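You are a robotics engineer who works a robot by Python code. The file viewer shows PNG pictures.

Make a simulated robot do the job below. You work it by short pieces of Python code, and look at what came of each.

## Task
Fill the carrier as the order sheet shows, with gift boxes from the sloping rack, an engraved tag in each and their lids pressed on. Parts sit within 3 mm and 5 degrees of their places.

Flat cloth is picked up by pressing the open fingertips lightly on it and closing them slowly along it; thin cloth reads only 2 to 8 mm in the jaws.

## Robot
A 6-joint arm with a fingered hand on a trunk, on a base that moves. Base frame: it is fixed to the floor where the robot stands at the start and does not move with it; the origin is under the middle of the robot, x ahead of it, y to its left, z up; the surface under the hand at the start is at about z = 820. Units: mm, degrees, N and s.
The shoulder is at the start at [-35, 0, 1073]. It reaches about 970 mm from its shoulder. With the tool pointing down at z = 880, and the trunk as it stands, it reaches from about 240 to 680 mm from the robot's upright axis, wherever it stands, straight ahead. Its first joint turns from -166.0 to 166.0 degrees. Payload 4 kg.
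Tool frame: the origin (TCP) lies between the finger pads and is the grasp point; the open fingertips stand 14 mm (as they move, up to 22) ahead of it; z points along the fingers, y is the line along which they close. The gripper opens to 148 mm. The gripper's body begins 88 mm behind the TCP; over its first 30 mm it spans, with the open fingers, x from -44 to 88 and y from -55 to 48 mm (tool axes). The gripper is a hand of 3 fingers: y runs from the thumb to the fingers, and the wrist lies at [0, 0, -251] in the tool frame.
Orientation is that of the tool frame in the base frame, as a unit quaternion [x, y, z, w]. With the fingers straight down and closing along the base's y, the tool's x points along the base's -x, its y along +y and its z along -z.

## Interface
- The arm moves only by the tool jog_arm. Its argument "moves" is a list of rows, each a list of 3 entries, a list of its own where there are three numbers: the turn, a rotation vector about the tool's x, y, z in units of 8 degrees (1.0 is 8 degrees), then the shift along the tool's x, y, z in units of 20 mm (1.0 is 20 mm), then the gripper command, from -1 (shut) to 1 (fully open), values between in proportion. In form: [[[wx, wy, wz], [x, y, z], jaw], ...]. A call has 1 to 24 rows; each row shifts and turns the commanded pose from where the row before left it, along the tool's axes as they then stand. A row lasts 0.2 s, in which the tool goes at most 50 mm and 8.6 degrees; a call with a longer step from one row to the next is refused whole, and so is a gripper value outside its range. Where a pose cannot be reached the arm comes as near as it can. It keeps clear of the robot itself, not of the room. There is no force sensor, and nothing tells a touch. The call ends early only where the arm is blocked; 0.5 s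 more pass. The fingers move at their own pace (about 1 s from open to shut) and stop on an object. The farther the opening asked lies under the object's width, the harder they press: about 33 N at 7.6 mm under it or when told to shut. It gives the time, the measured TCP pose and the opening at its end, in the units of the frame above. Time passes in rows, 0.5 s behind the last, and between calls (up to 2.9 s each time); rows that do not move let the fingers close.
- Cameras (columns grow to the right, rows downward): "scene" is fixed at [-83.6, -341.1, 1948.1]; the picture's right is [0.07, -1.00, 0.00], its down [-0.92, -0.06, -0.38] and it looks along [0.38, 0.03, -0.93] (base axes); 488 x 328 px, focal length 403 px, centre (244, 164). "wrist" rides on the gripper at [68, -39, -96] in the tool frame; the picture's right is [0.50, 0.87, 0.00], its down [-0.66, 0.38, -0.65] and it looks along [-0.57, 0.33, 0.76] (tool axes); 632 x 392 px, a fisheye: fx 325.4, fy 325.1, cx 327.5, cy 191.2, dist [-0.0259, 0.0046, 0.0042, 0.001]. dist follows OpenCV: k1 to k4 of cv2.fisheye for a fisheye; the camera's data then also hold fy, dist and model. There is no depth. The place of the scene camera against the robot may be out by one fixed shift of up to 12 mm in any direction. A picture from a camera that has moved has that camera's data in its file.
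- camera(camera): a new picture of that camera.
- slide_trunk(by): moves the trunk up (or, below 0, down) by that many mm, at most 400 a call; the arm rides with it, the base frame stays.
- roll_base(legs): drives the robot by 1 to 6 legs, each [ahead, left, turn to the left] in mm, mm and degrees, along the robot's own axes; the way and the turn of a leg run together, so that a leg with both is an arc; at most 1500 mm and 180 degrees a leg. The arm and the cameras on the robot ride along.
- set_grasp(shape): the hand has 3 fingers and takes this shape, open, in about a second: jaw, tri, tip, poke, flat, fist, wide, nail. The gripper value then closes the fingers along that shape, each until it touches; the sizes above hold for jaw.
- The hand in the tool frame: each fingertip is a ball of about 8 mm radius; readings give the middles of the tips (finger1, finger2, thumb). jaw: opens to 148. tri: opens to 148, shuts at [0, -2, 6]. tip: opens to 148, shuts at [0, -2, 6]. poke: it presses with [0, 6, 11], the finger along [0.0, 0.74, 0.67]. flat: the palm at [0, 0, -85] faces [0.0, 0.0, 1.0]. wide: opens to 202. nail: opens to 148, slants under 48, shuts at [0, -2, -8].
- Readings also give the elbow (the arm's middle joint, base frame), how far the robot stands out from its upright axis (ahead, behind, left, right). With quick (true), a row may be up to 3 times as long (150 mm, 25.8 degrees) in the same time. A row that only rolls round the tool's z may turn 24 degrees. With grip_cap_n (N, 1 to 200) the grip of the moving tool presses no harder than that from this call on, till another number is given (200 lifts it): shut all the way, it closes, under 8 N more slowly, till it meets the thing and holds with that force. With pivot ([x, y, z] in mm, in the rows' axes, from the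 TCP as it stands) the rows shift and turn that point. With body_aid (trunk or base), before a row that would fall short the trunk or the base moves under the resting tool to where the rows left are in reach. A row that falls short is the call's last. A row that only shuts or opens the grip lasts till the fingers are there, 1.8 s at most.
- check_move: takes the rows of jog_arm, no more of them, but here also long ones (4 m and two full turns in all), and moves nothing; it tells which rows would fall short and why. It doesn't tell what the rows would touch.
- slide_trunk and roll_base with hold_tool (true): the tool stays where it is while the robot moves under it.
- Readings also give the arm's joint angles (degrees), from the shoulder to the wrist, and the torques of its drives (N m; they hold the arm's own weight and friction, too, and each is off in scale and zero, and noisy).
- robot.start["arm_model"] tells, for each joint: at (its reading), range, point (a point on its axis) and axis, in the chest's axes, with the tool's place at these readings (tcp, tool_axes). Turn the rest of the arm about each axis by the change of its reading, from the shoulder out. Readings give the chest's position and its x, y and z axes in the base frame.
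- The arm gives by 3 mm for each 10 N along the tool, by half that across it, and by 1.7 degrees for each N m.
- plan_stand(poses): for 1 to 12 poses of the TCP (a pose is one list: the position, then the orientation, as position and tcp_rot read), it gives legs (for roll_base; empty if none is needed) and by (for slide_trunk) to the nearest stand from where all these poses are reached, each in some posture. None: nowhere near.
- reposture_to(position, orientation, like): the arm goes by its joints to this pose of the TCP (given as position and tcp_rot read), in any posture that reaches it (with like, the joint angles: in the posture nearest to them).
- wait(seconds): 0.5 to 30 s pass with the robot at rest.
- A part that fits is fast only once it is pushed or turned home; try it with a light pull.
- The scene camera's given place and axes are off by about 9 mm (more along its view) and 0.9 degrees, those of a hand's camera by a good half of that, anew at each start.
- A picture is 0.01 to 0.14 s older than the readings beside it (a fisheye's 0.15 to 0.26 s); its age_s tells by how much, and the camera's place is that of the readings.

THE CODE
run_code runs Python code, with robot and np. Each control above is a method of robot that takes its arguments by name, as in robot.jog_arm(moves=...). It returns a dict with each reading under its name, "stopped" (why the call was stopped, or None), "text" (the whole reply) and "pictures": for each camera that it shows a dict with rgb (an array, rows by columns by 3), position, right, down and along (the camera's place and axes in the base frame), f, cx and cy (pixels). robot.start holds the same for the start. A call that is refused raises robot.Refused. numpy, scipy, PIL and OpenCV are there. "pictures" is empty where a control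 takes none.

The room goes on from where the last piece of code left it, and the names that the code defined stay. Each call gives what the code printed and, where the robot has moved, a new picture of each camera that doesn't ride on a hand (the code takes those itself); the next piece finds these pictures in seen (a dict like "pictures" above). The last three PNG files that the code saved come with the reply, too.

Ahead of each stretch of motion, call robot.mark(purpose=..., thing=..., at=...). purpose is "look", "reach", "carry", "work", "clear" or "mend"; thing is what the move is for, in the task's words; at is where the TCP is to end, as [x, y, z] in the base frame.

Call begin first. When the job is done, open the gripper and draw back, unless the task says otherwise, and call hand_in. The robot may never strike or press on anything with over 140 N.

Request:
begin()

```text
The code runs in /workdir/runs/start0.
t: 0.0
position: [341.8, -54.9, 1140.4]
tcp_rot: [0.0, 1.0, 0.001, 0.0]
grip_width: 147.9
shape: jaw
fingertips: [[71.1, 41.2, 5.8], [-71.5, 40.7, 5.9], [-0.4, -82.8, 6.4]]
joint angles: [9.8, -9.8, 0.0, 105.7, 1.7, 74.5, -100.1]
joint torques: [0.45, -8.34, -0.53, -6.36, -0.15, -0.05, -0.14]
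elbow: [3.5, 4.2, 1446.6]
trunk travel left (down, up): [-225.0, 92.0]
robot x, y, heading: [-2.5, -0.7, 0.2]
stands out: [424.0, 302.0, 350.0, 260.0]
chest position: [-64.5, 0.1, 1076.9]
chest axes: [[0.9857, 0.0, -0.1686], [0.0, 1.0, 0.0], [0.1686, 0.0, 0.9857]]
at 0 s; pictures: scene
```

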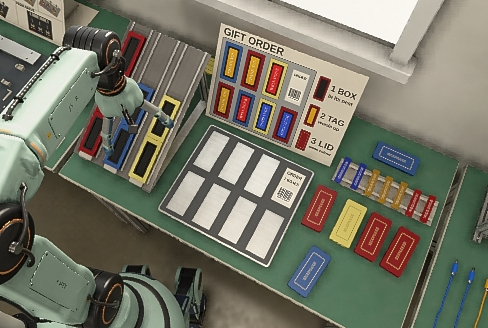

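```python
from PIL import Image
import cv2, json
print({k:v for k,v in robot.start.items() if k not in('pictures','text')})
p=robot.start['pictures']['scene']
print({k:v for k,v in p.items() if k!='rgb'})
def save(rgb,name,s=3,crop=None):
    im=Image.fromarray(np.asarray(rgb).astype(np.uint8))
    if crop: im=im.crop(crop)
    im=im.resize((int(im.width*s),int(im.height*s)),Image.LANCZOS); im.save(name)
save(p['rgb'],'scene.png',3)
w=robot.camera(camera='wrist')
print(w['text'])
pw=w['pictures']['wrist']
print({k:v for k,v in pw.items() if k!='rgb'})
save(pw['rgb'],'wrist.png',2)
```

```text
{'stopped': None, 't': 0.0, 'position': [341.8, -54.9, 1140.4], 'tcp_rot': [0.0, 1.0, 0.001, 0.0], 'grip_width': 147.9, 'shape': 'jaw', 'fingertips': [[71.1, 41.2, 5.8], [-71.5, 40.7, 5.9], [-0.4, -82.8, 6.4]], 'joint angles': [9.8, -9.8, 0.0, 105.7, 1.7, 74.5, -100.1], 'joint torques': [0.45, -8.34, -0.53, -6.36, -0.15, -0.05, -0.14], 'elbow': [3.5, 4.2, 1446.6], 'trunk travel left (down, up)': [-225.0, 92.0], 'robot x, y, heading': [-2.5, -0.7, 0.2], 'stands out': [424.0, 302.0, 350.0, 260.0], 'chest position': [-64.5, 0.1, 1076.9], 'chest axes': [[0.9857, 0.0, -0.1686], [0.0, 1.0, 0.0], [0.1686, 0.0, 0.9857]], 'arm_model': {'at': [9.81, -9.77, 0.0, 105.7, 1.7, 74.5, -100.13], 'range': [[-164.0, 164.0], [-84.0, 118.0], [0.0, 0.0], [2.0, 147.0], [-164.0, 164.0], [-115.0, 115.0], [-172.0, 172.0]], 'point': [[30.0, 0.0, -167.5], [30.0, 0.0, 0.0], [11.2, 3.2, 110.7], [4.3, 4.4, 375.4], [116.6, -15.0, 401.8], [346.9, -54.8, 377.6], [358.7, -54.8, 308.6]], 'axis': [[0.0, 0.0, -1.0], [0.1704, 0.9854, 0.0], [0.0, 0.0, 0.0], [0.1704, 0.9854, 0.0], [0.9801, -0.1695, -0.1033], [0.1733, 0.9844, 0.0296], [0.1687, -0.0001, -0.9857]], 'slides': [False, False, False, False, False, False, False],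 'tcp': [389.2, -54.8, 130.5], 'tool_axes': [[-0.9857, 0.0, -0.1687], [0.0, 1.0, -0.0001], [0.1687, -0.0001, -0.9857]]}}
{'position': array([ -83.6, -341.1, 1948.1]), 'right': array([ 0.0683, -0.9977,  0.    ]), 'down': array([-0.9237, -0.0632, -0.378 ]), 'along': array([ 0.3771,  0.0258, -0.9258]), 'f': 402.7, 'cx': 244.0, 'cy': 164.0, 'age_s': 0.049}
taken
{'position': array([ 272.7,  -94.2, 1238.1]), 'right': array([-0.5004,  0.8658,  0.001 ]), 'down': array([0.6553, 0.378 , 0.654 ]), 'along': array([ 0.5658,  0.3279, -0.7565]), 'f': 325.4, 'cx': 327.5, 'cy': 191.2, 'fy': 325.1, 'dist': array([-0.0259,  0.0046,  0.0042,  0.001 ]), 'model': 'fisheye', 'age_s': 0.203}
at 0 s; pictures: scene.png, wrist.png
```

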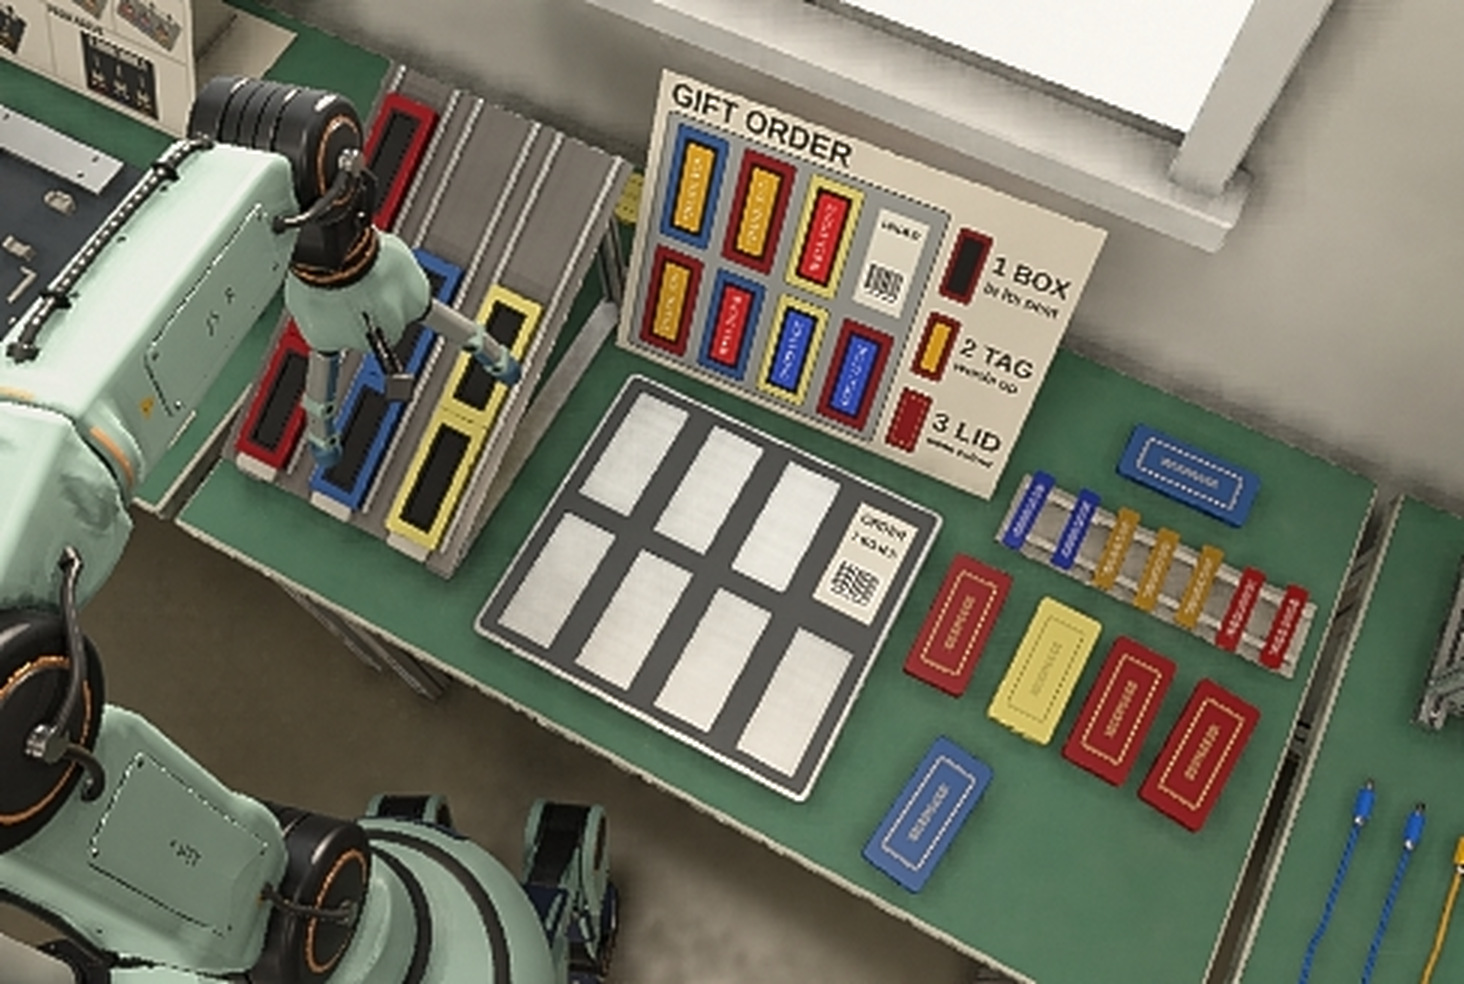

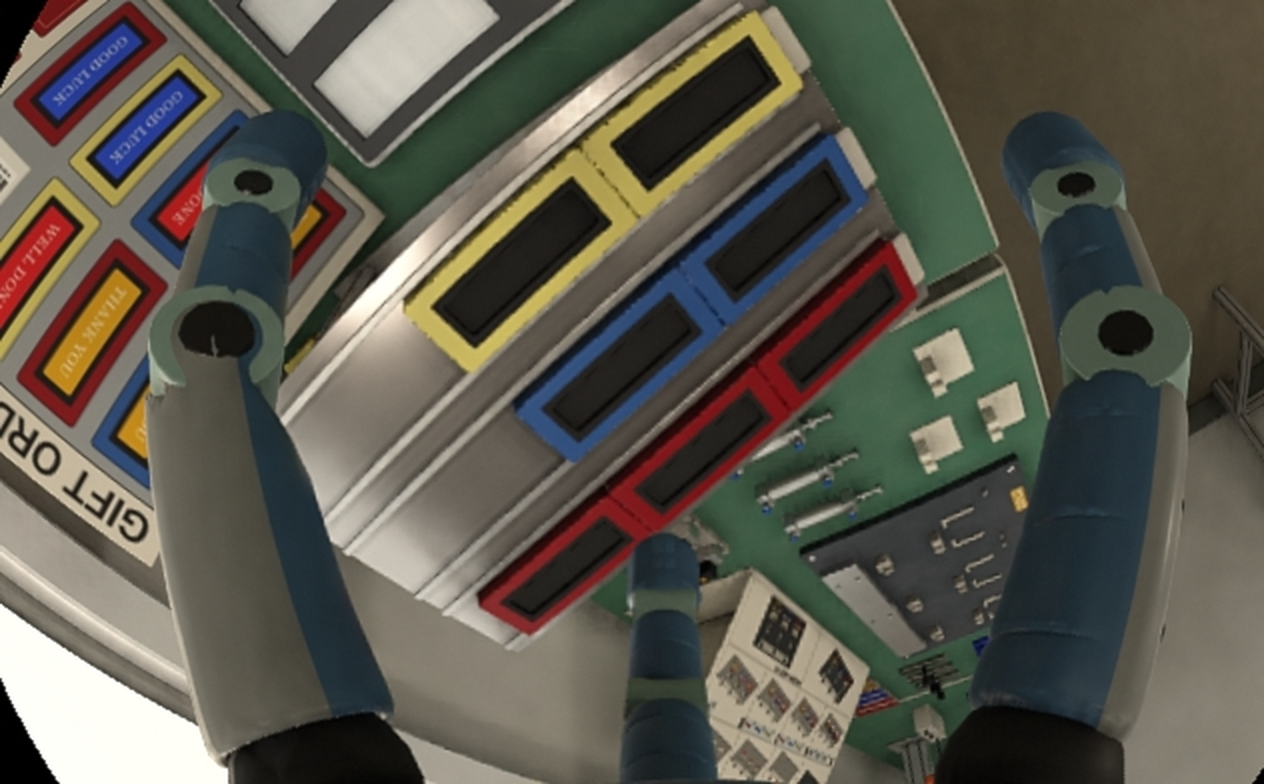

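```python
S0=robot.start['pictures']['scene']; W0=pw
save(S0['rgb'],'a.png',8,(200,15,375,170))
save(S0['rgb'],'b.png',8,(285,130,445,305))
save(S0['rgb'],'c.png',8,(150,115,325,275))
```

```text
at 0 s; pictures: a.png, b.png, c.png
```

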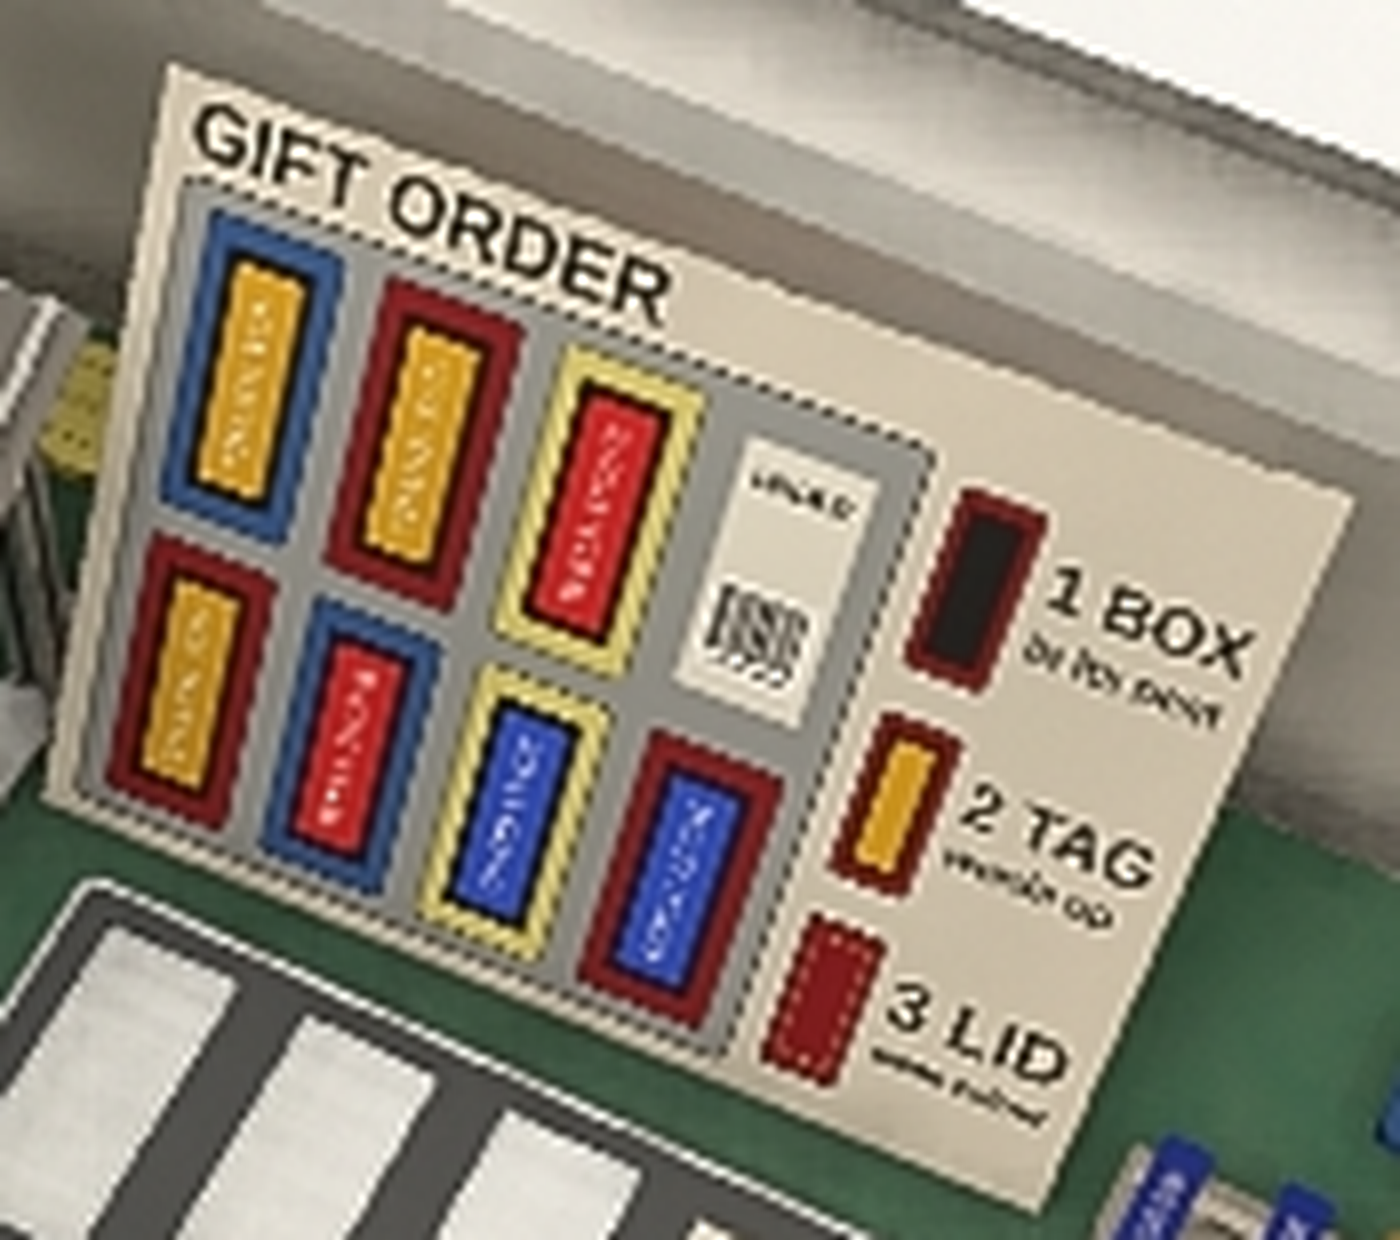

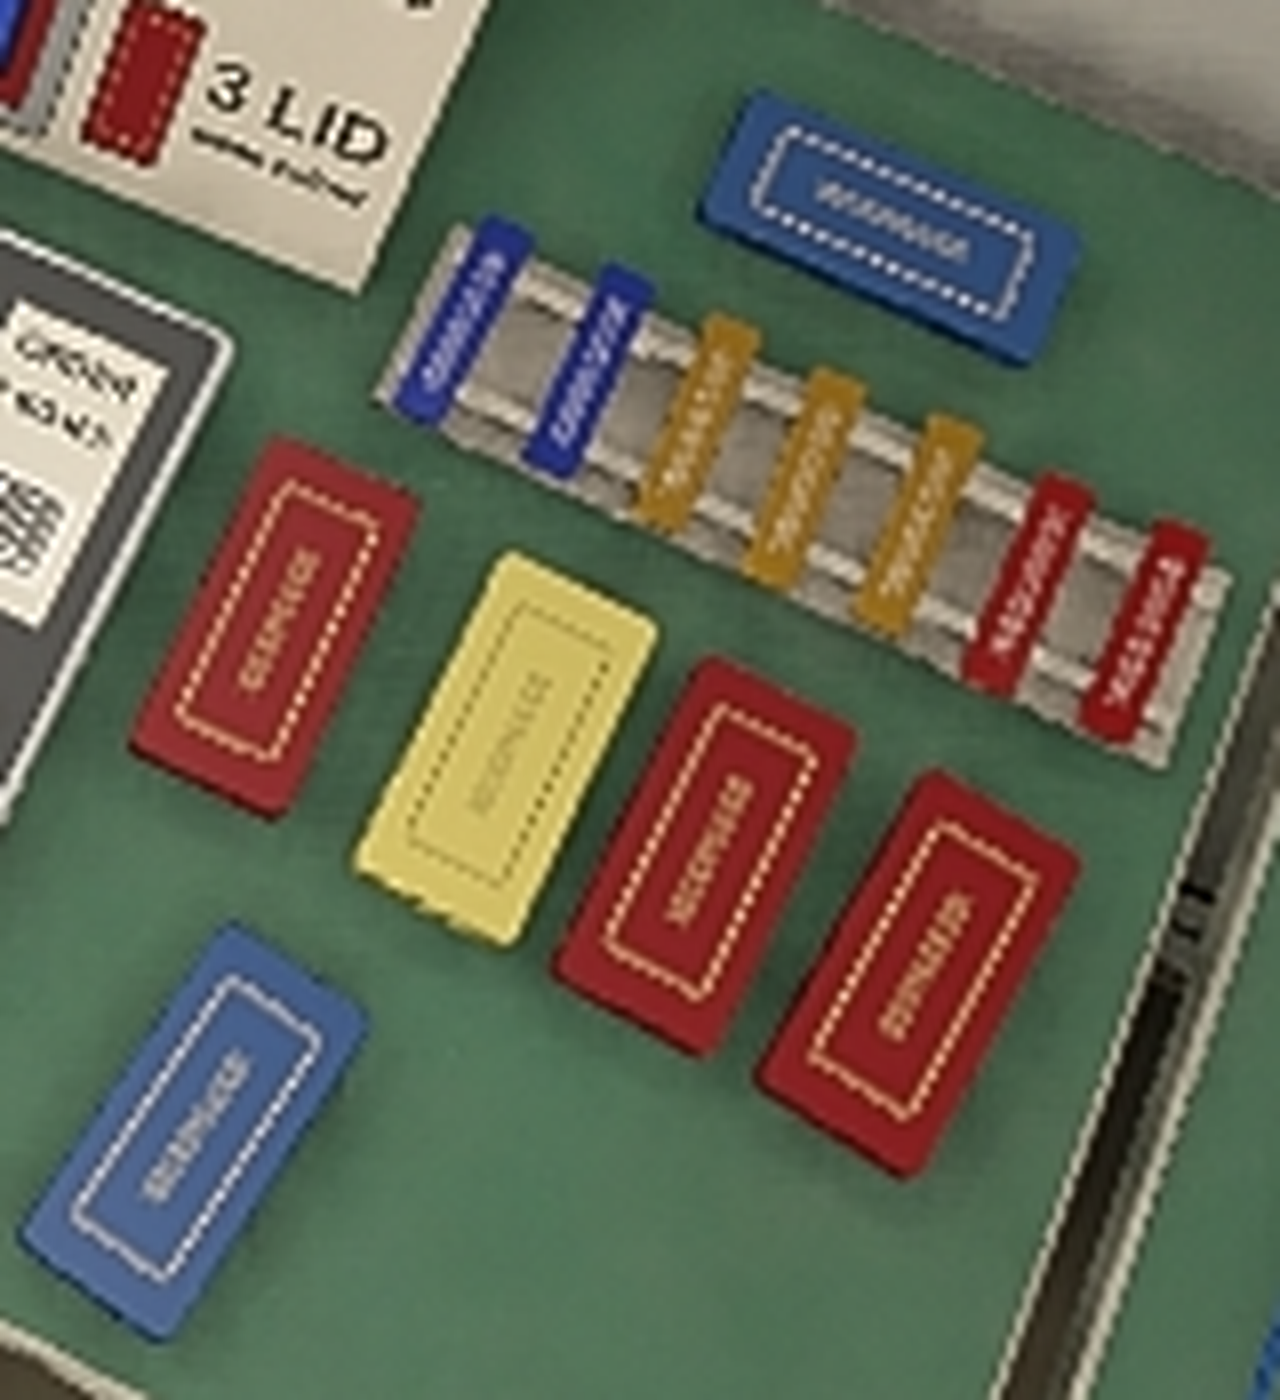

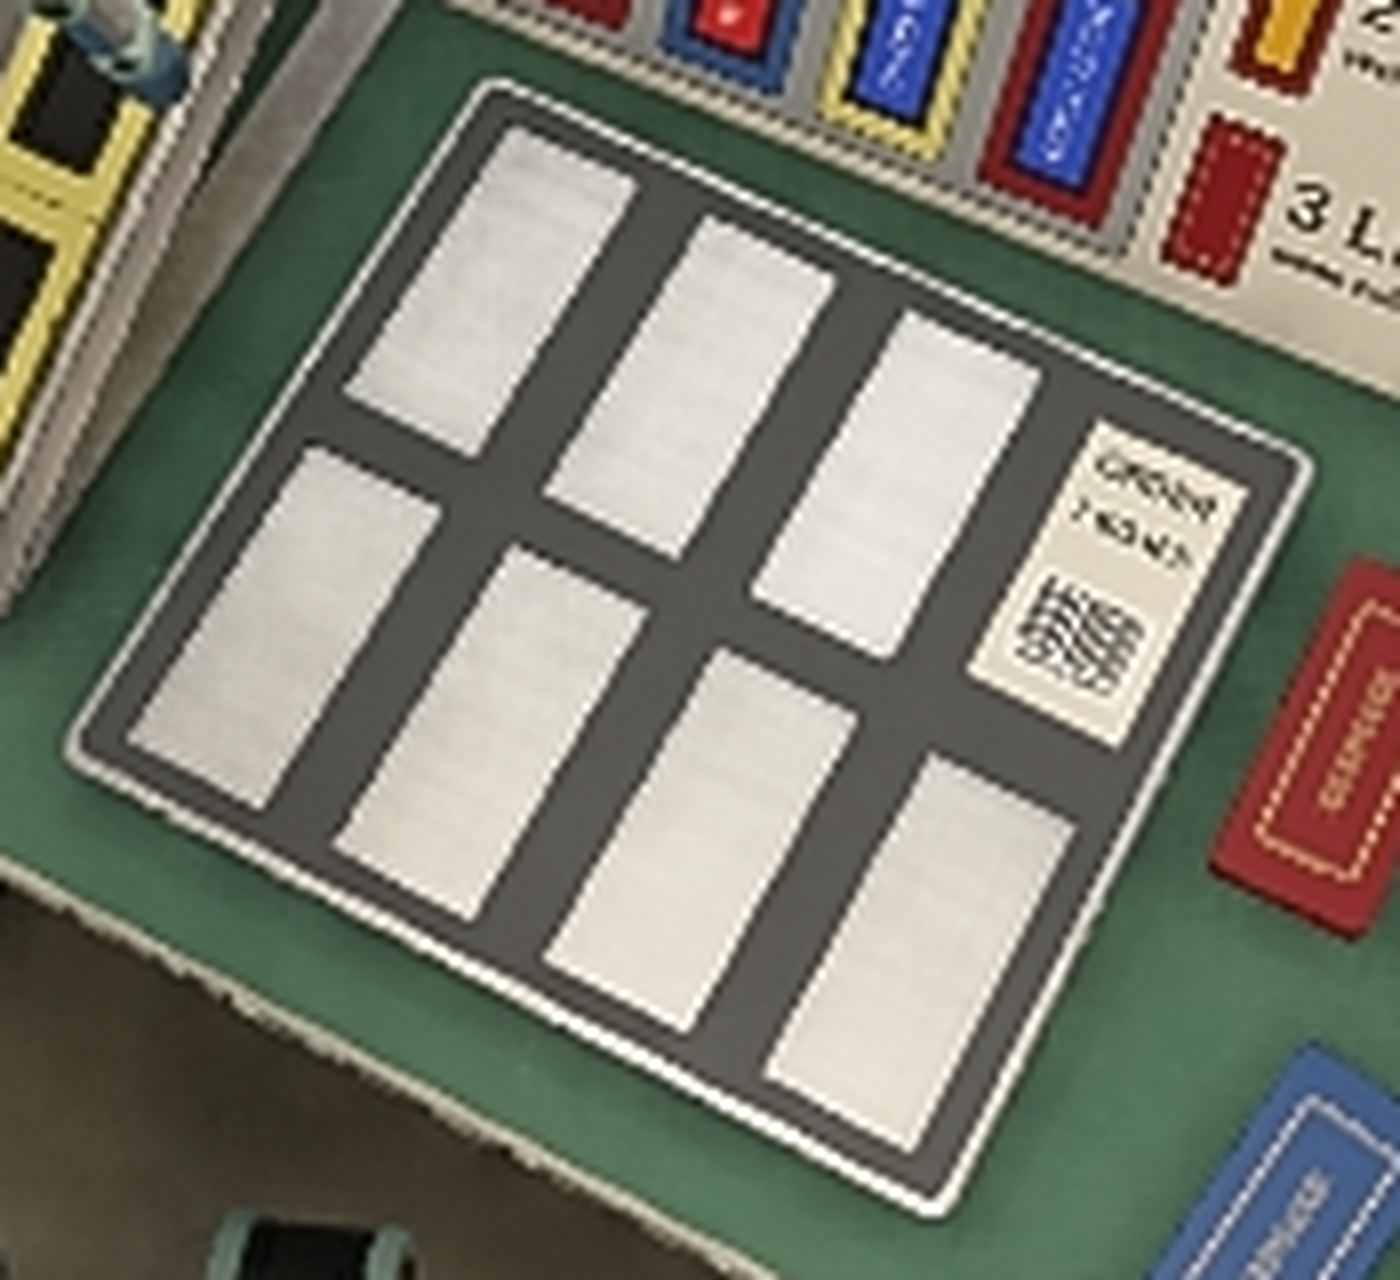

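```python
from scipy.spatial.transform import Rotation as Rot
from PIL import ImageDraw
def camR(p): return np.array([p['right'],p['down'],p['along']],float)
def proj(p,P):
    P=np.asarray(P,float); X=(P-np.asarray(p['position']))@camR(p).T
    if p.get('model')=='fisheye':
        r=np.hypot(X[...,0],X[...,1]); th=np.arctan2(r,X[...,2]); k=p['dist']
        td=th*(1+k[0]*th**2+k[1]*th**4+k[2]*th**6+k[3]*th**8)
        s=td/np.maximum(r,1e-9)
        return np.stack([p['f']*X[...,0]*s+p['cx'],p['fy']*X[...,1]*s+p['cy']],-1)
    return np.stack([p['f']*X[...,0]/X[...,2]+p['cx'],p['f']*X[...,1]/X[...,2]+p['cy']],-1)
def ray(p,uv):
    uv=np.asarray(uv,float)
    x=(uv[...,0]-p['cx'])/p['f']; y=(uv[...,1]-p['cy'])/p.get('fy',p['f'])
    if p.get('model')=='fisheye':
        td=np.hypot(x,y); th=td.copy(); k=p['dist']
        for i in range(20): th=td/(1+k[0]*th**2+k[1]*th**4+k[2]*th**6+k[3]*th**8)
        s=np.sin(th)/np.maximum(td,1e-9); d=np.stack([x*s,y*s,np.cos(th)],-1)
    else:
        d=np.stack([x,y,np.ones_like(x)],-1); d/=np.linalg.norm(d,axis=-1,keepdims=True)
    return d@camR(p)
def hit(p,uv,z):
    d=ray(p,uv); o=np.asarray(p['position']); t=(z-o[2])/d[...,2]
    return o+d*t[...,None]
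def avgpic(cam,n=6):
    ps=[robot.camera(camera=cam)['pictures'][cam] for i in range(n)]
    p=dict(ps[-1]); p['rgb']=np.mean([q['rgb'].astype(np.float32) for q in ps],0); return p
def ortho(p,O,U,V,ur,vr,s=2.0,grid=50,name=None):
    # image x along U, image y along V
    us=np.arange(ur[0],ur[1],1/s); vs=np.arange(vr[0],vr[1],1/s)
    P=np.asarray(O,float)+us[None,:,None]*np.asarray(U,float)+vs[:,None,None]*np.asarray(V,float)
    uv=proj(p,P).astype(np.float32)
    im=cv2.remap(np.asarray(p['rgb'],np.float32),uv[...,0],uv[...,1],cv2.INTER_CUBIC)
    im=np.clip(im,0,255).astype(np.uint8)
    if name:
        I=Image.fromarray(im); d=ImageDraw.Draw(I,'RGBA')
        if grid:
            for u in np.arange(np.ceil(ur[0]/grid)*grid,ur[1],grid):
                d.line([((u-ur[0])*s,0),((u-ur[0])*s,I.height)],fill=(0,255,255,90)); d.text(((u-ur[0])*s+2,2),'%d'%u,fill=(255,255,0,255))
            for v in np.arange(np.ceil(vr[0]/grid)*grid,vr[1],grid):
                d.line([(0,(v-vr[0])*s),(I.width,(v-vr[0])*s)],fill=(0,255,255,90)); d.text((2,(v-vr[0])*s+2),'%d'%v,fill=(255,255,0,255))
        I.save(name)
    return im
S0=avgpic('scene',8); W0=avgpic('wrist',8)
ortho(S0,[0,0,820],[0,-1,0],[-1,0,0],(-200,1000),(-900,100),1.3,100,'a.png')
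ortho(W0,[0,0,820],[0,-1,0],[-1,0,0],(-300,700),(-900,-100),1.3,100,'b.png')
save(S0['rgb'],'c.png',8,(60,10,230,200))
```

```text
at 0 s; pictures: a.png, b.png, c.png
```

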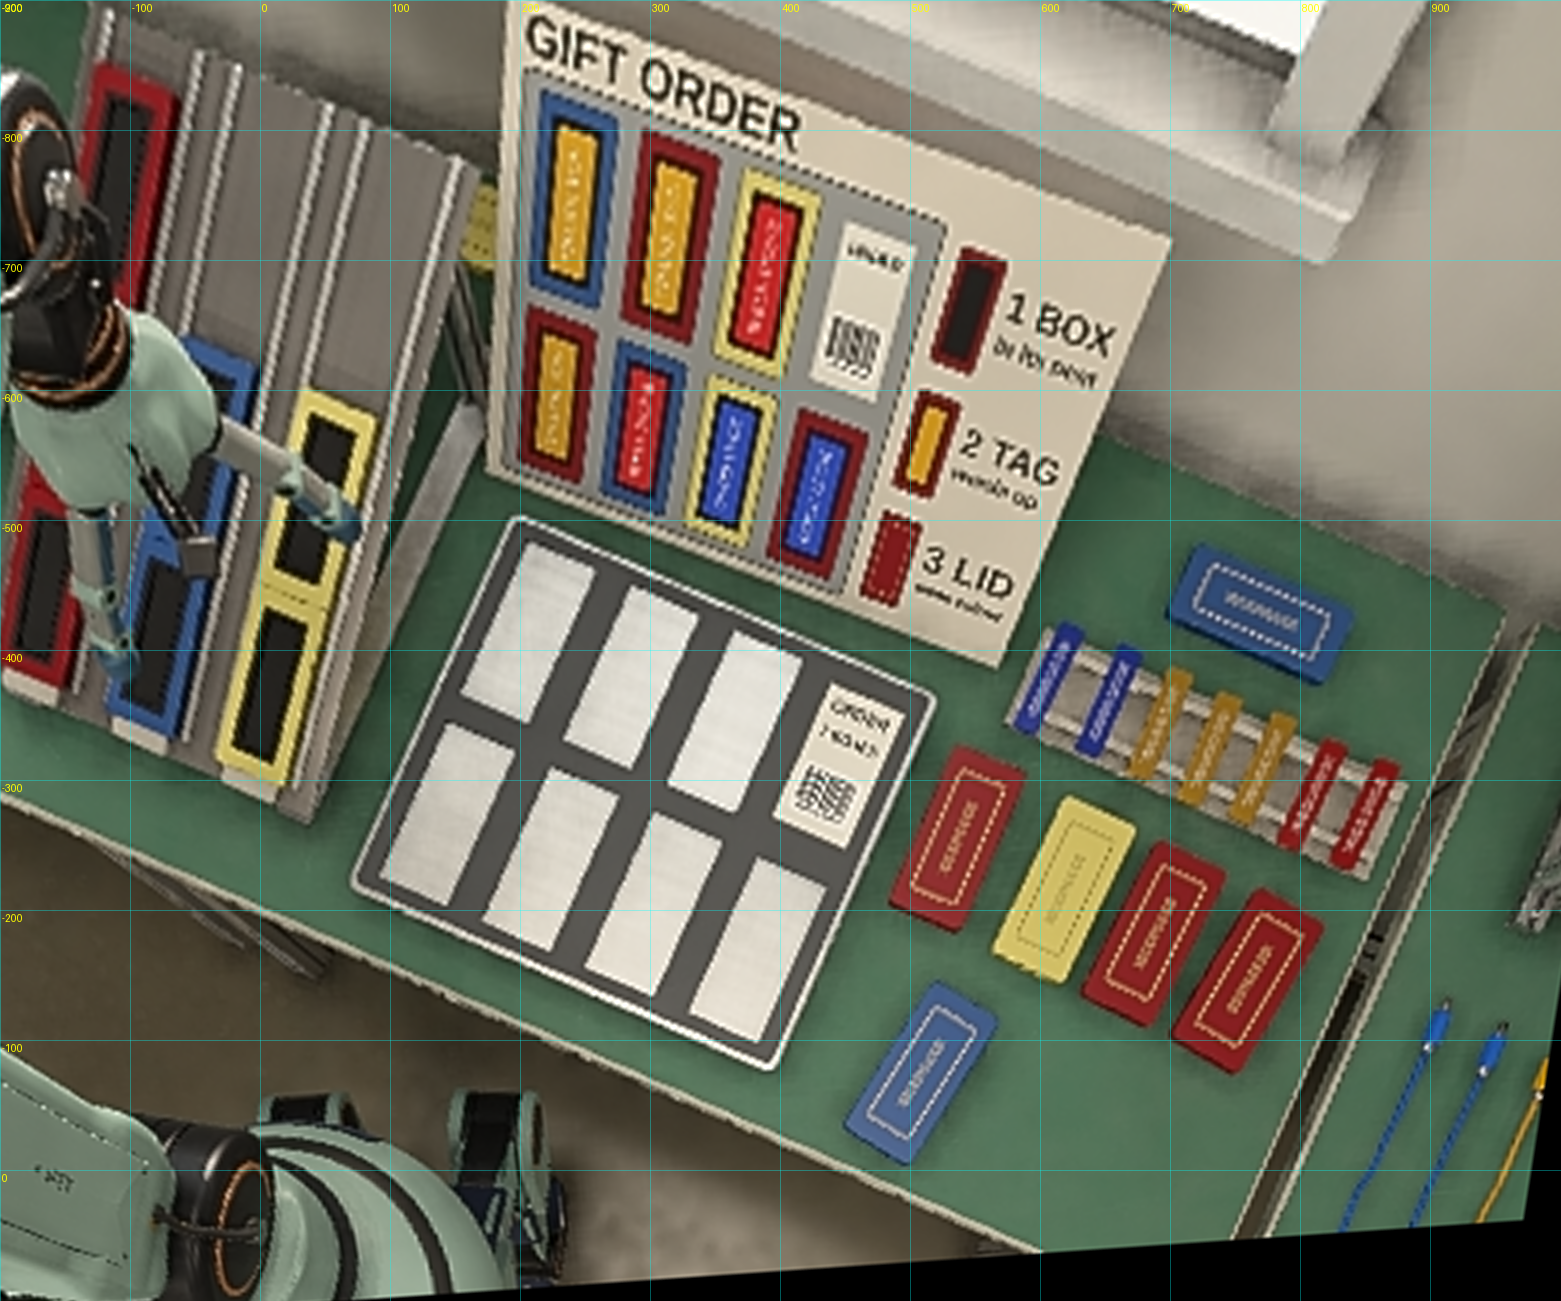

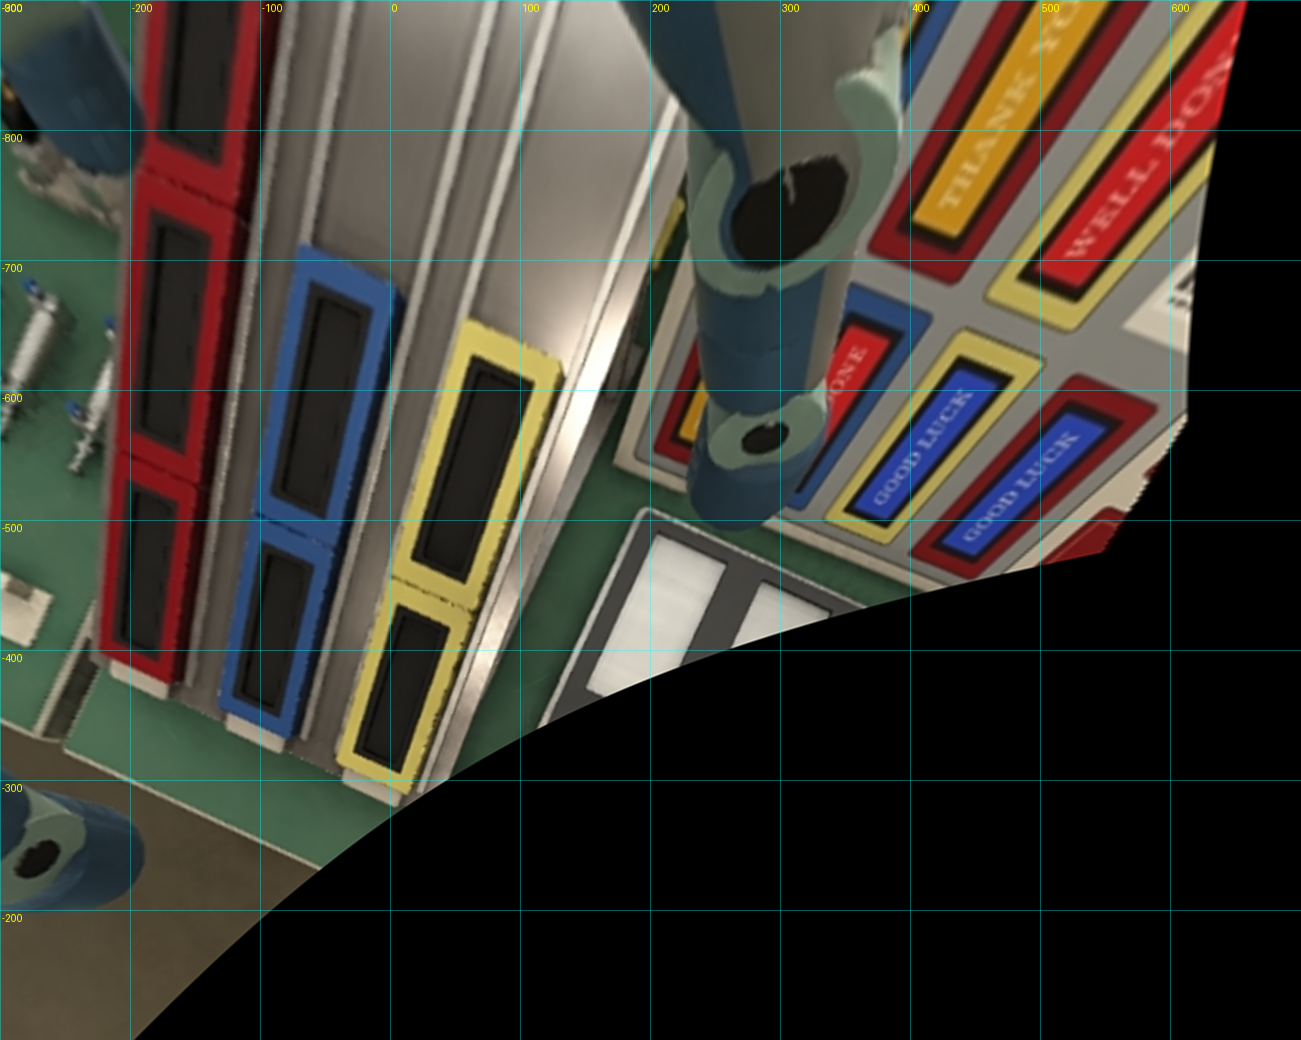

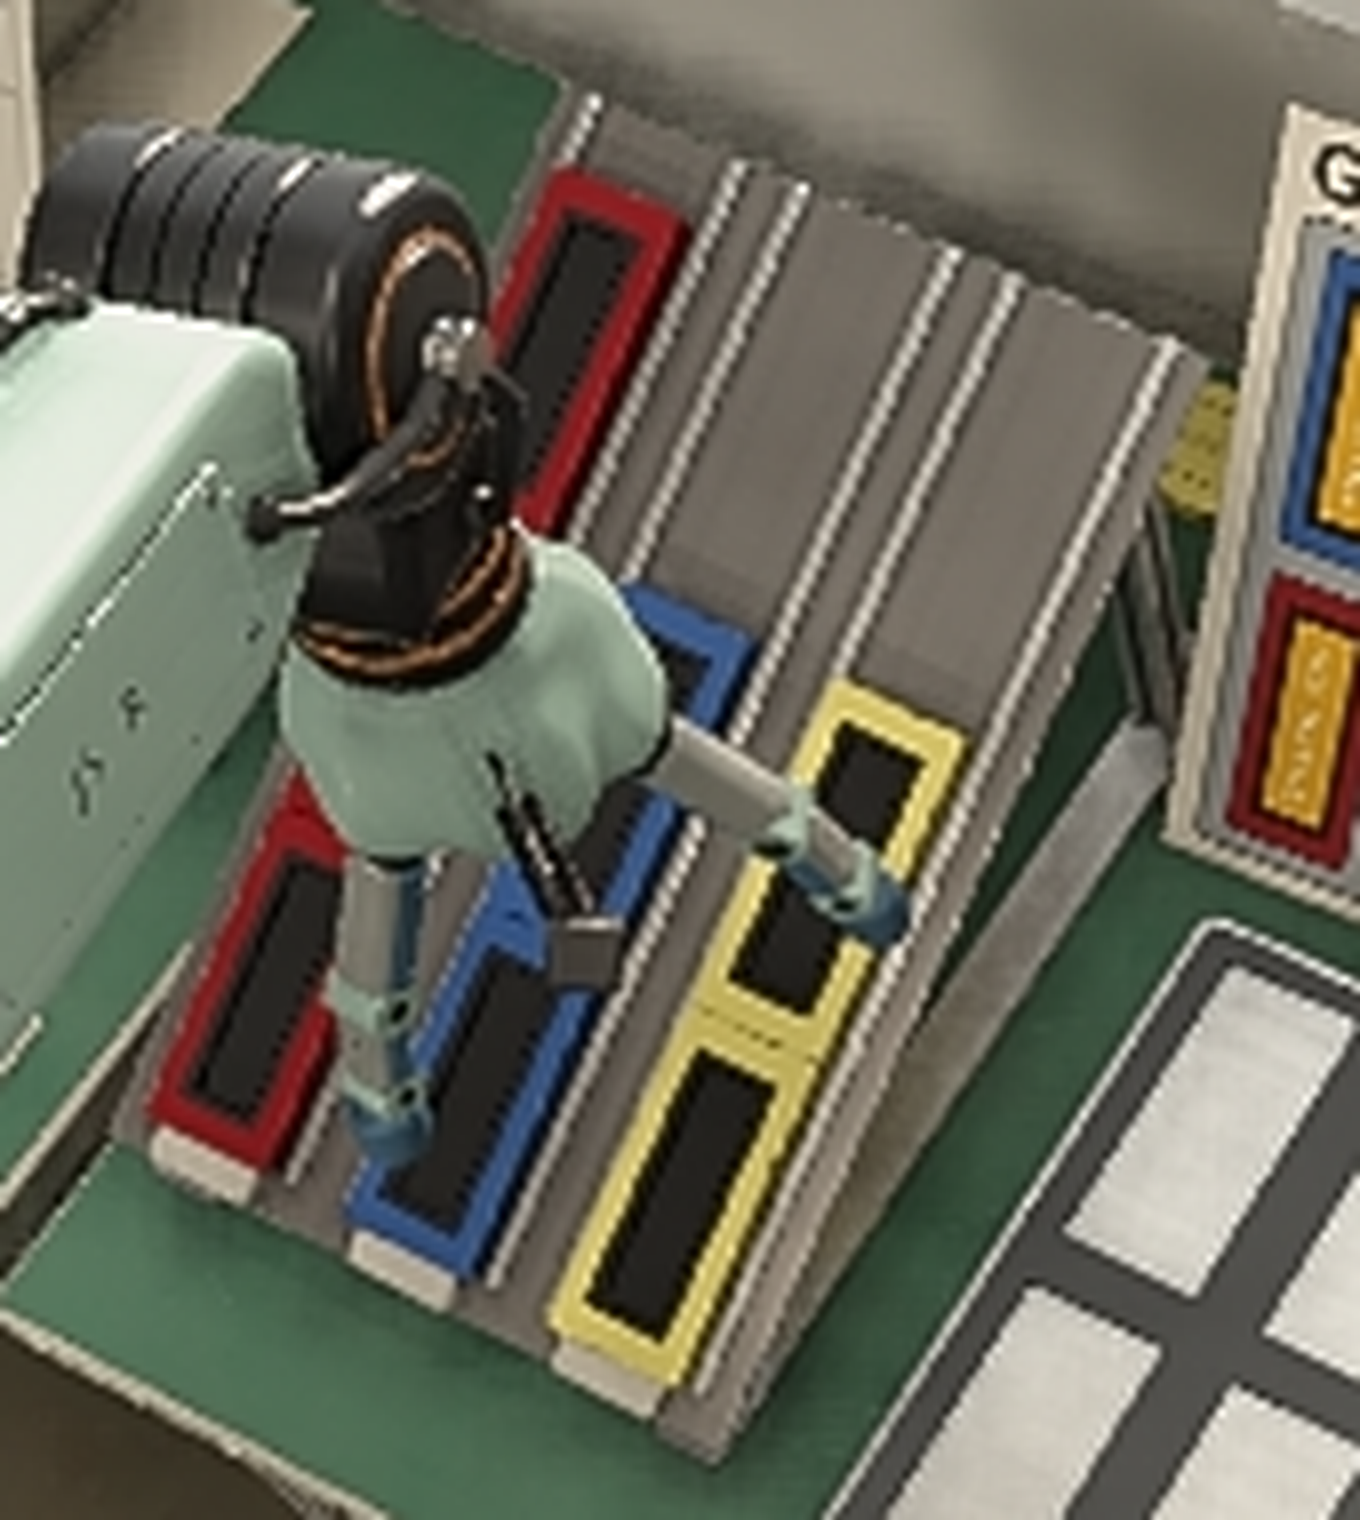

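```python
def zoom(p,crop,s,name,grid=10,polys=None,pts=None,gamma=1.0):
    rgb=np.asarray(p['rgb'],np.float32)
    x0,y0,x1,y1=crop
    us=x0+(np.arange(int((x1-x0)*s)))/s; vs=y0+(np.arange(int((y1-y0)*s)))/s
    U,V=np.meshgrid(us.astype(np.float32),vs.astype(np.float32))
    im=np.clip(cv2.remap(rgb,U,V,cv2.INTER_CUBIC),0,255)
    im=255*(im/255)**gamma
    I=Image.fromarray(im.astype(np.uint8)); d=ImageDraw.Draw(I,'RGBA')
    if grid:
        for u in range(int(np.ceil(x0/grid)*grid),int(x1),grid):
            d.line([((u-x0)*s,0),((u-x0)*s,I.height)],fill=(0,255,255,50)); d.text(((u-x0)*s+2,2),'%d'%u,fill=(255,255,0,255))
        for v in range(int(np.ceil(y0/grid)*grid),int(y1),grid):
            d.line([(0,(v-y0)*s),(I.width,(v-y0)*s)],fill=(0,255,255,50)); d.text((2,(v-y0)*s+2),'%d'%v,fill=(255,255,0,255))
    for pl in (polys or []):
        q=(np.asarray(pl)-[x0,y0])*s
        d.line([tuple(a) for a in q],fill=(255,0,255,220),width=1)
    for a in (pts if pts is not None else []):
        q=(np.asarray(a)-[x0,y0])*s
        d.ellipse([q[0]-1.5,q[1]-1.5,q[0]+1.5,q[1]+1.5],fill=(0,255,0,255))
    I.save(name)
zoom(W0,(280,0,480,210),6,'a.png',20,gamma=0.7)
zoom(W0,(130,130,380,335),6,'b.png',20,gamma=0.7)
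print(robot.plan_stand(poses=[[720,-170,835,0.204,0.979,0,0]]))
```

```text
{'stopped': None, 'text': 'legs: [[150.0, -75.0, 0.0]]\nby: -100.0', 'legs': [[150.0, -75.0, 0.0]], 'by': -100.0, 'pictures': {}}
at 0 s; pictures: scene, a.png, b.png
```

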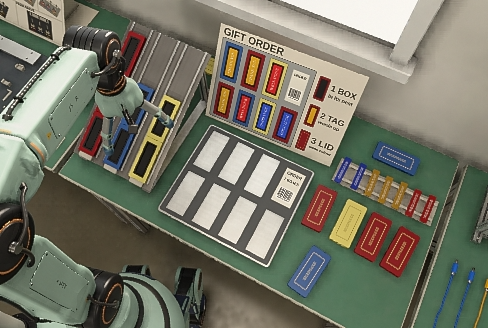

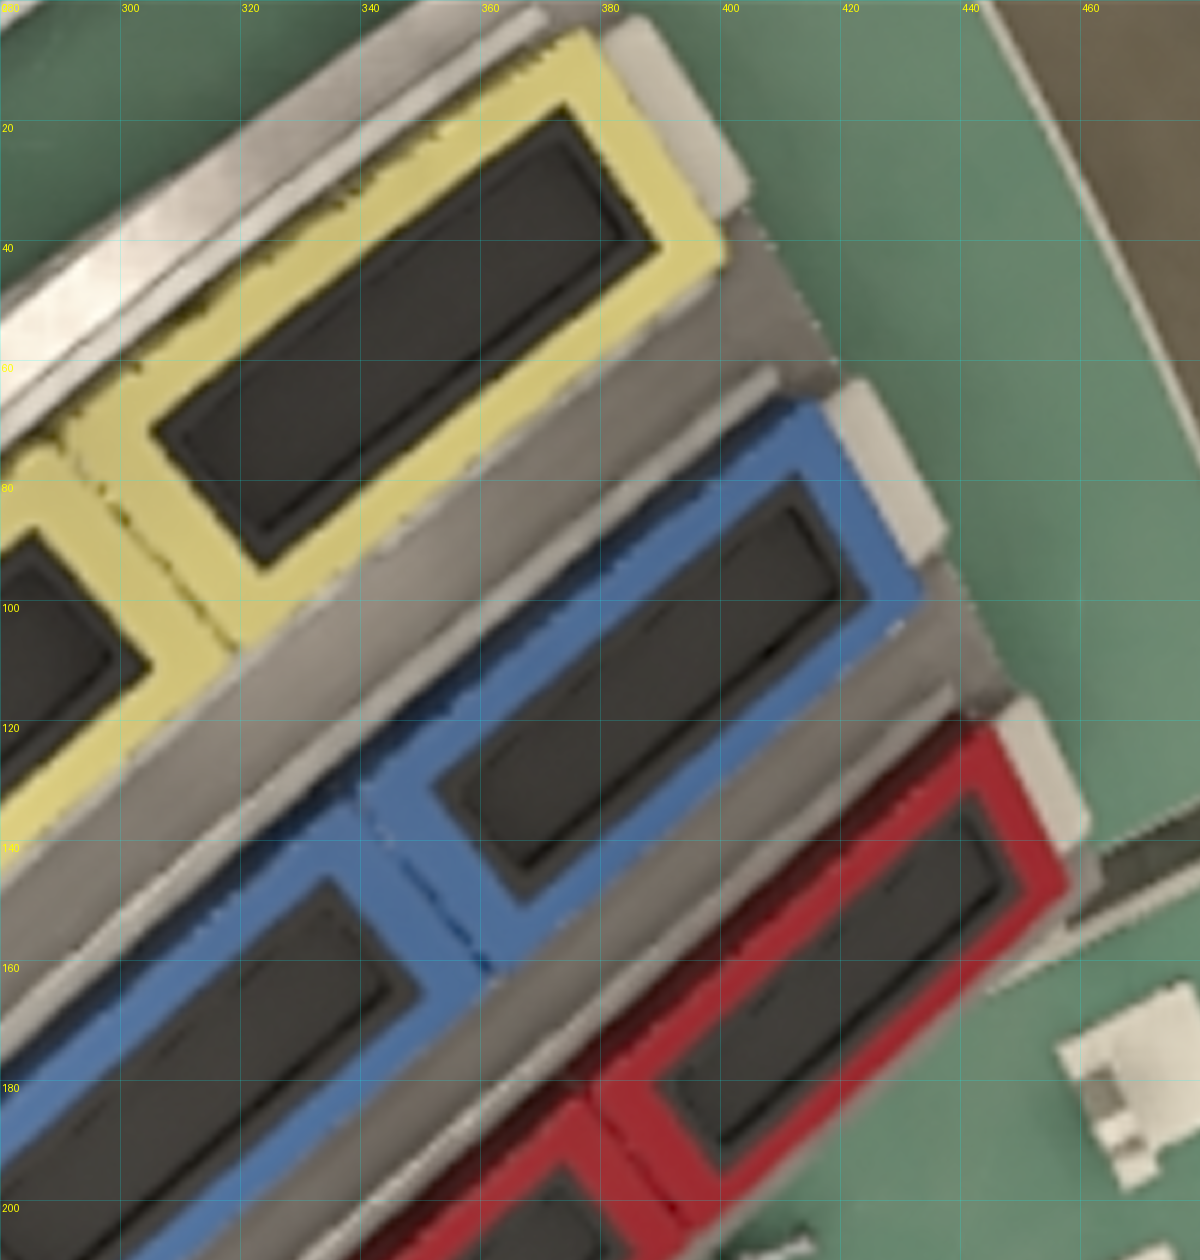

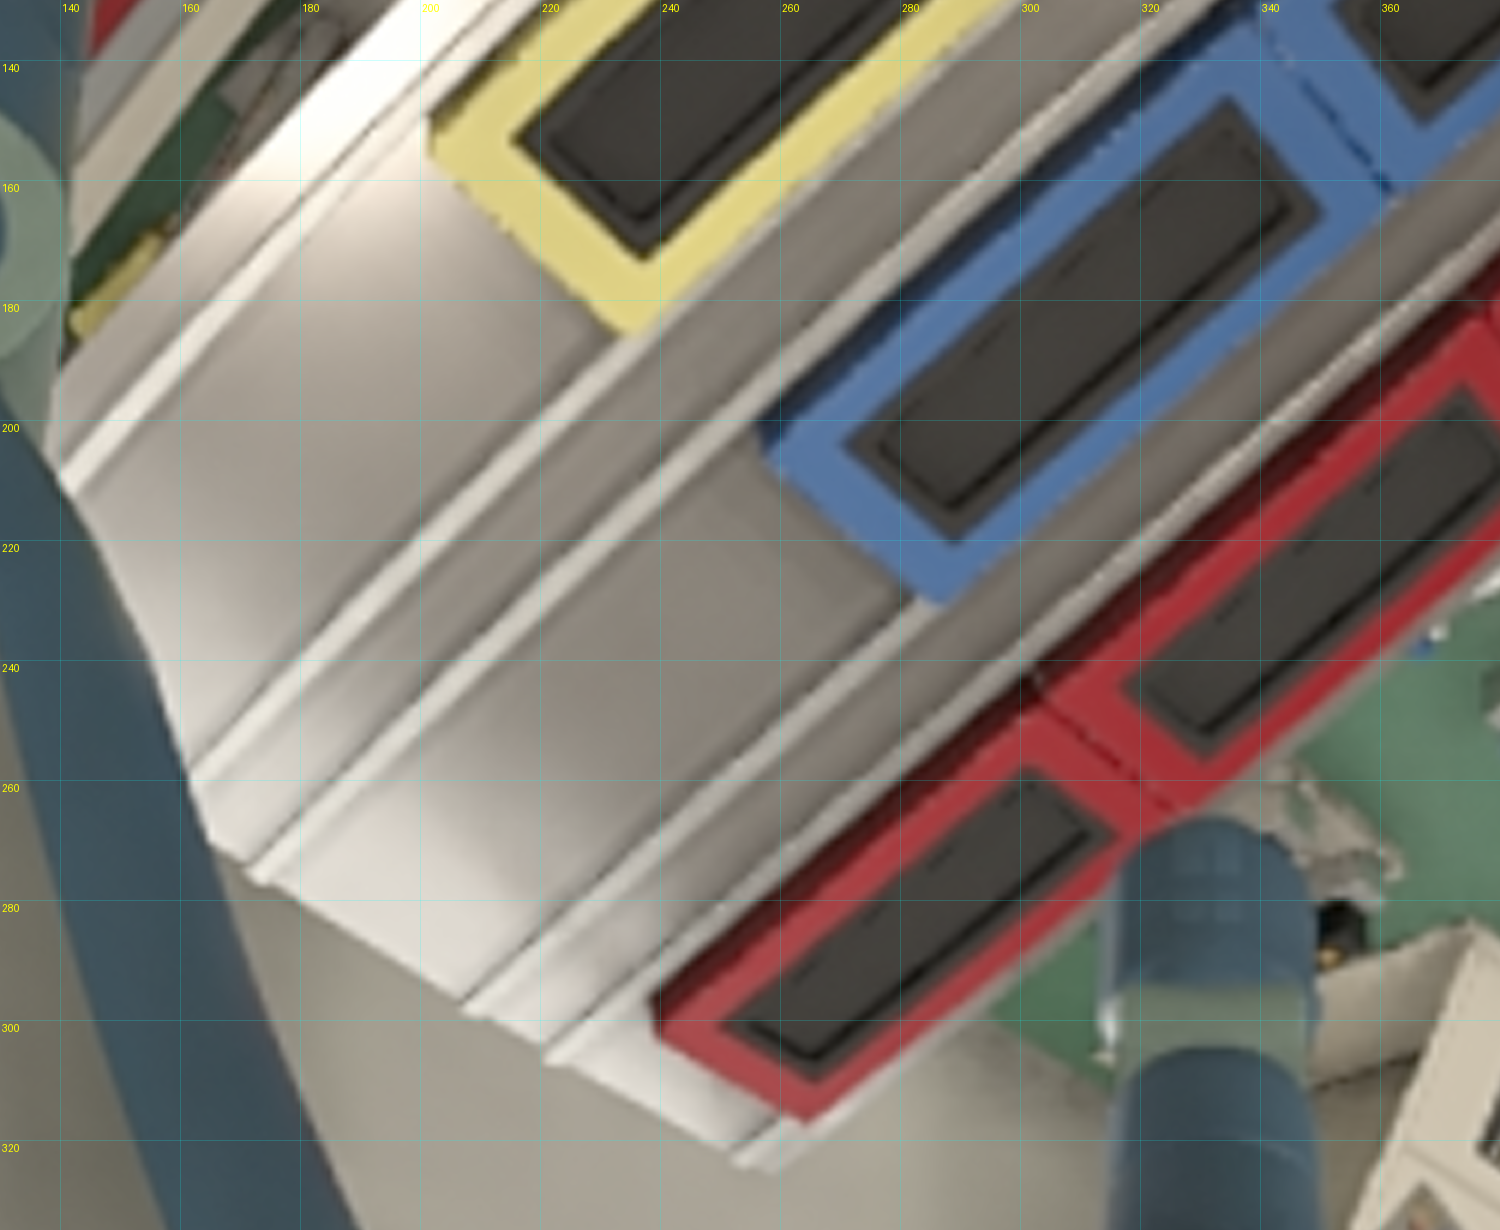

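```python
def tri(obs):
    A=np.zeros((3,3)); b=np.zeros(3); L=[]
    for p,uv in obs:
        d=ray(p,uv); o=np.asarray(p['position'],float); M=np.eye(3)-np.outer(d,d); A+=M; b+=M@o; L.append((M,o))
    X=np.linalg.solve(A,b); return X,[float(np.linalg.norm(M@(X-o))) for M,o in L]
ang=np.radians(-23.5); TA=np.array([np.cos(ang),np.sin(ang),0]); TB=np.array([-np.sin(ang),np.cos(ang),0]); TZ=np.array([0,0,1.])
def tab(P): P=np.asarray(P,float); return np.stack([P@TA,P@TB,P[...,2]],-1)
def untab(q): q=np.asarray(q,float); return q[...,0:1]*TA+q[...,1:2]*TB+q[...,2:3]*TZ
np.set_printoptions(precision=2,suppress=True,linewidth=170)
C={'Y1nr':((374.2,17.2),(142,177.4)),'Y1nl':((390.3,41.2),(133.3,172.6)),'Y1fl':((323.8,95.5),(147.8,140.4)),'Y1fr':((304.8,71.7),(156.8,144.3)),
'Y2nr':((285.8,87.8),(160.3,136.5)),'Y2nl':((305.7,111),(150.5,132)),'Y2fl':((237.5,173.8),(165.5,99.8)),'Y2fr':((215.2,153.3),(175.3,104)),
'B1nr':((412.8,78.3),(115.1,164.3)),'B1nl':((425.2,99.5),(106.8,159.5)),'B1fl':((367.3,151.3),(120.5,127.6)),
'R1nr':((441.7,130.8),(90.1,149.8)),'R1nl':((451.2,147.5),(83,146)),'R1fl':((400.3,196.3),(96.1,115.8)),
'R3fr':((249.5,300.7),(140.1,38.9)),'R3fl':((265.8,310.5),(131,35.8))}
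for k,(a,b) in C.items():
    X,e=tri([(W0,a),(S0,b)]); print(k,X,tab(X),np.round(e,1))
ortho(S0,[0,0,820],-TB,-TA,(-450,750),(-850,-150),1.3,50,'a.png')
```

```text
Y1nr [303.88 -13.51 842.26] [284.07 108.78 842.26] [1.8 1.8]
Y1nl [319.58  19.15 836.53] [285.44 144.99 836.53] [4.5 4.5]
Y1fl [437.61  -4.54 814.01] [403.13 170.34 814.01] [0.6 0.6]
Y1fr [396.03 -52.68 880.58] [384.19 109.6  880.58] [0.3 0.3]
Y2nr [415.86 -63.83 897.33] [406.82 107.29 897.33] [1.9 1.9]
Y2nl [438.94 -27.07 878.26] [413.33 150.2  878.26] [3.1 3.1]
Y2fl [498.36 -76.68 967.7 ] [487.6 128.4 967.7] [4.1 4.1]
Y2fr [ 488.96 -106.4   963.05] [490.84  97.4  963.05] [2.8 2.8]
B1nr [344.65  77.26 833.12] [285.25 208.28 833.12] [2.8 2.8]
B1nl [354.08 100.32 850.52] [284.71 233.19 850.52] [5.6 5.6]
B1fl [392.16  20.09 992.38] [351.63 174.8  992.38] [4.2 4.2]
R1nr [376.51 148.7  860.95] [285.98 286.5  860.95] [3.2 3.2]
R1nl [380.24 162.78 883.09] [283.79 300.9  883.09] [5.5 5.5]
R1fl [443.87 109.25 953.59] [363.49 277.18 953.59] [4.9 4.9]
R3fr [ 656.11    5.65 1022.86] [ 599.44  266.8  1022.86] [0.2 0.2]
R3fl [ 661.61   31.94 1027.25] [ 594.    293.11 1027.25] [0.5 0.5]
at 0 s; pictures: a.png
```

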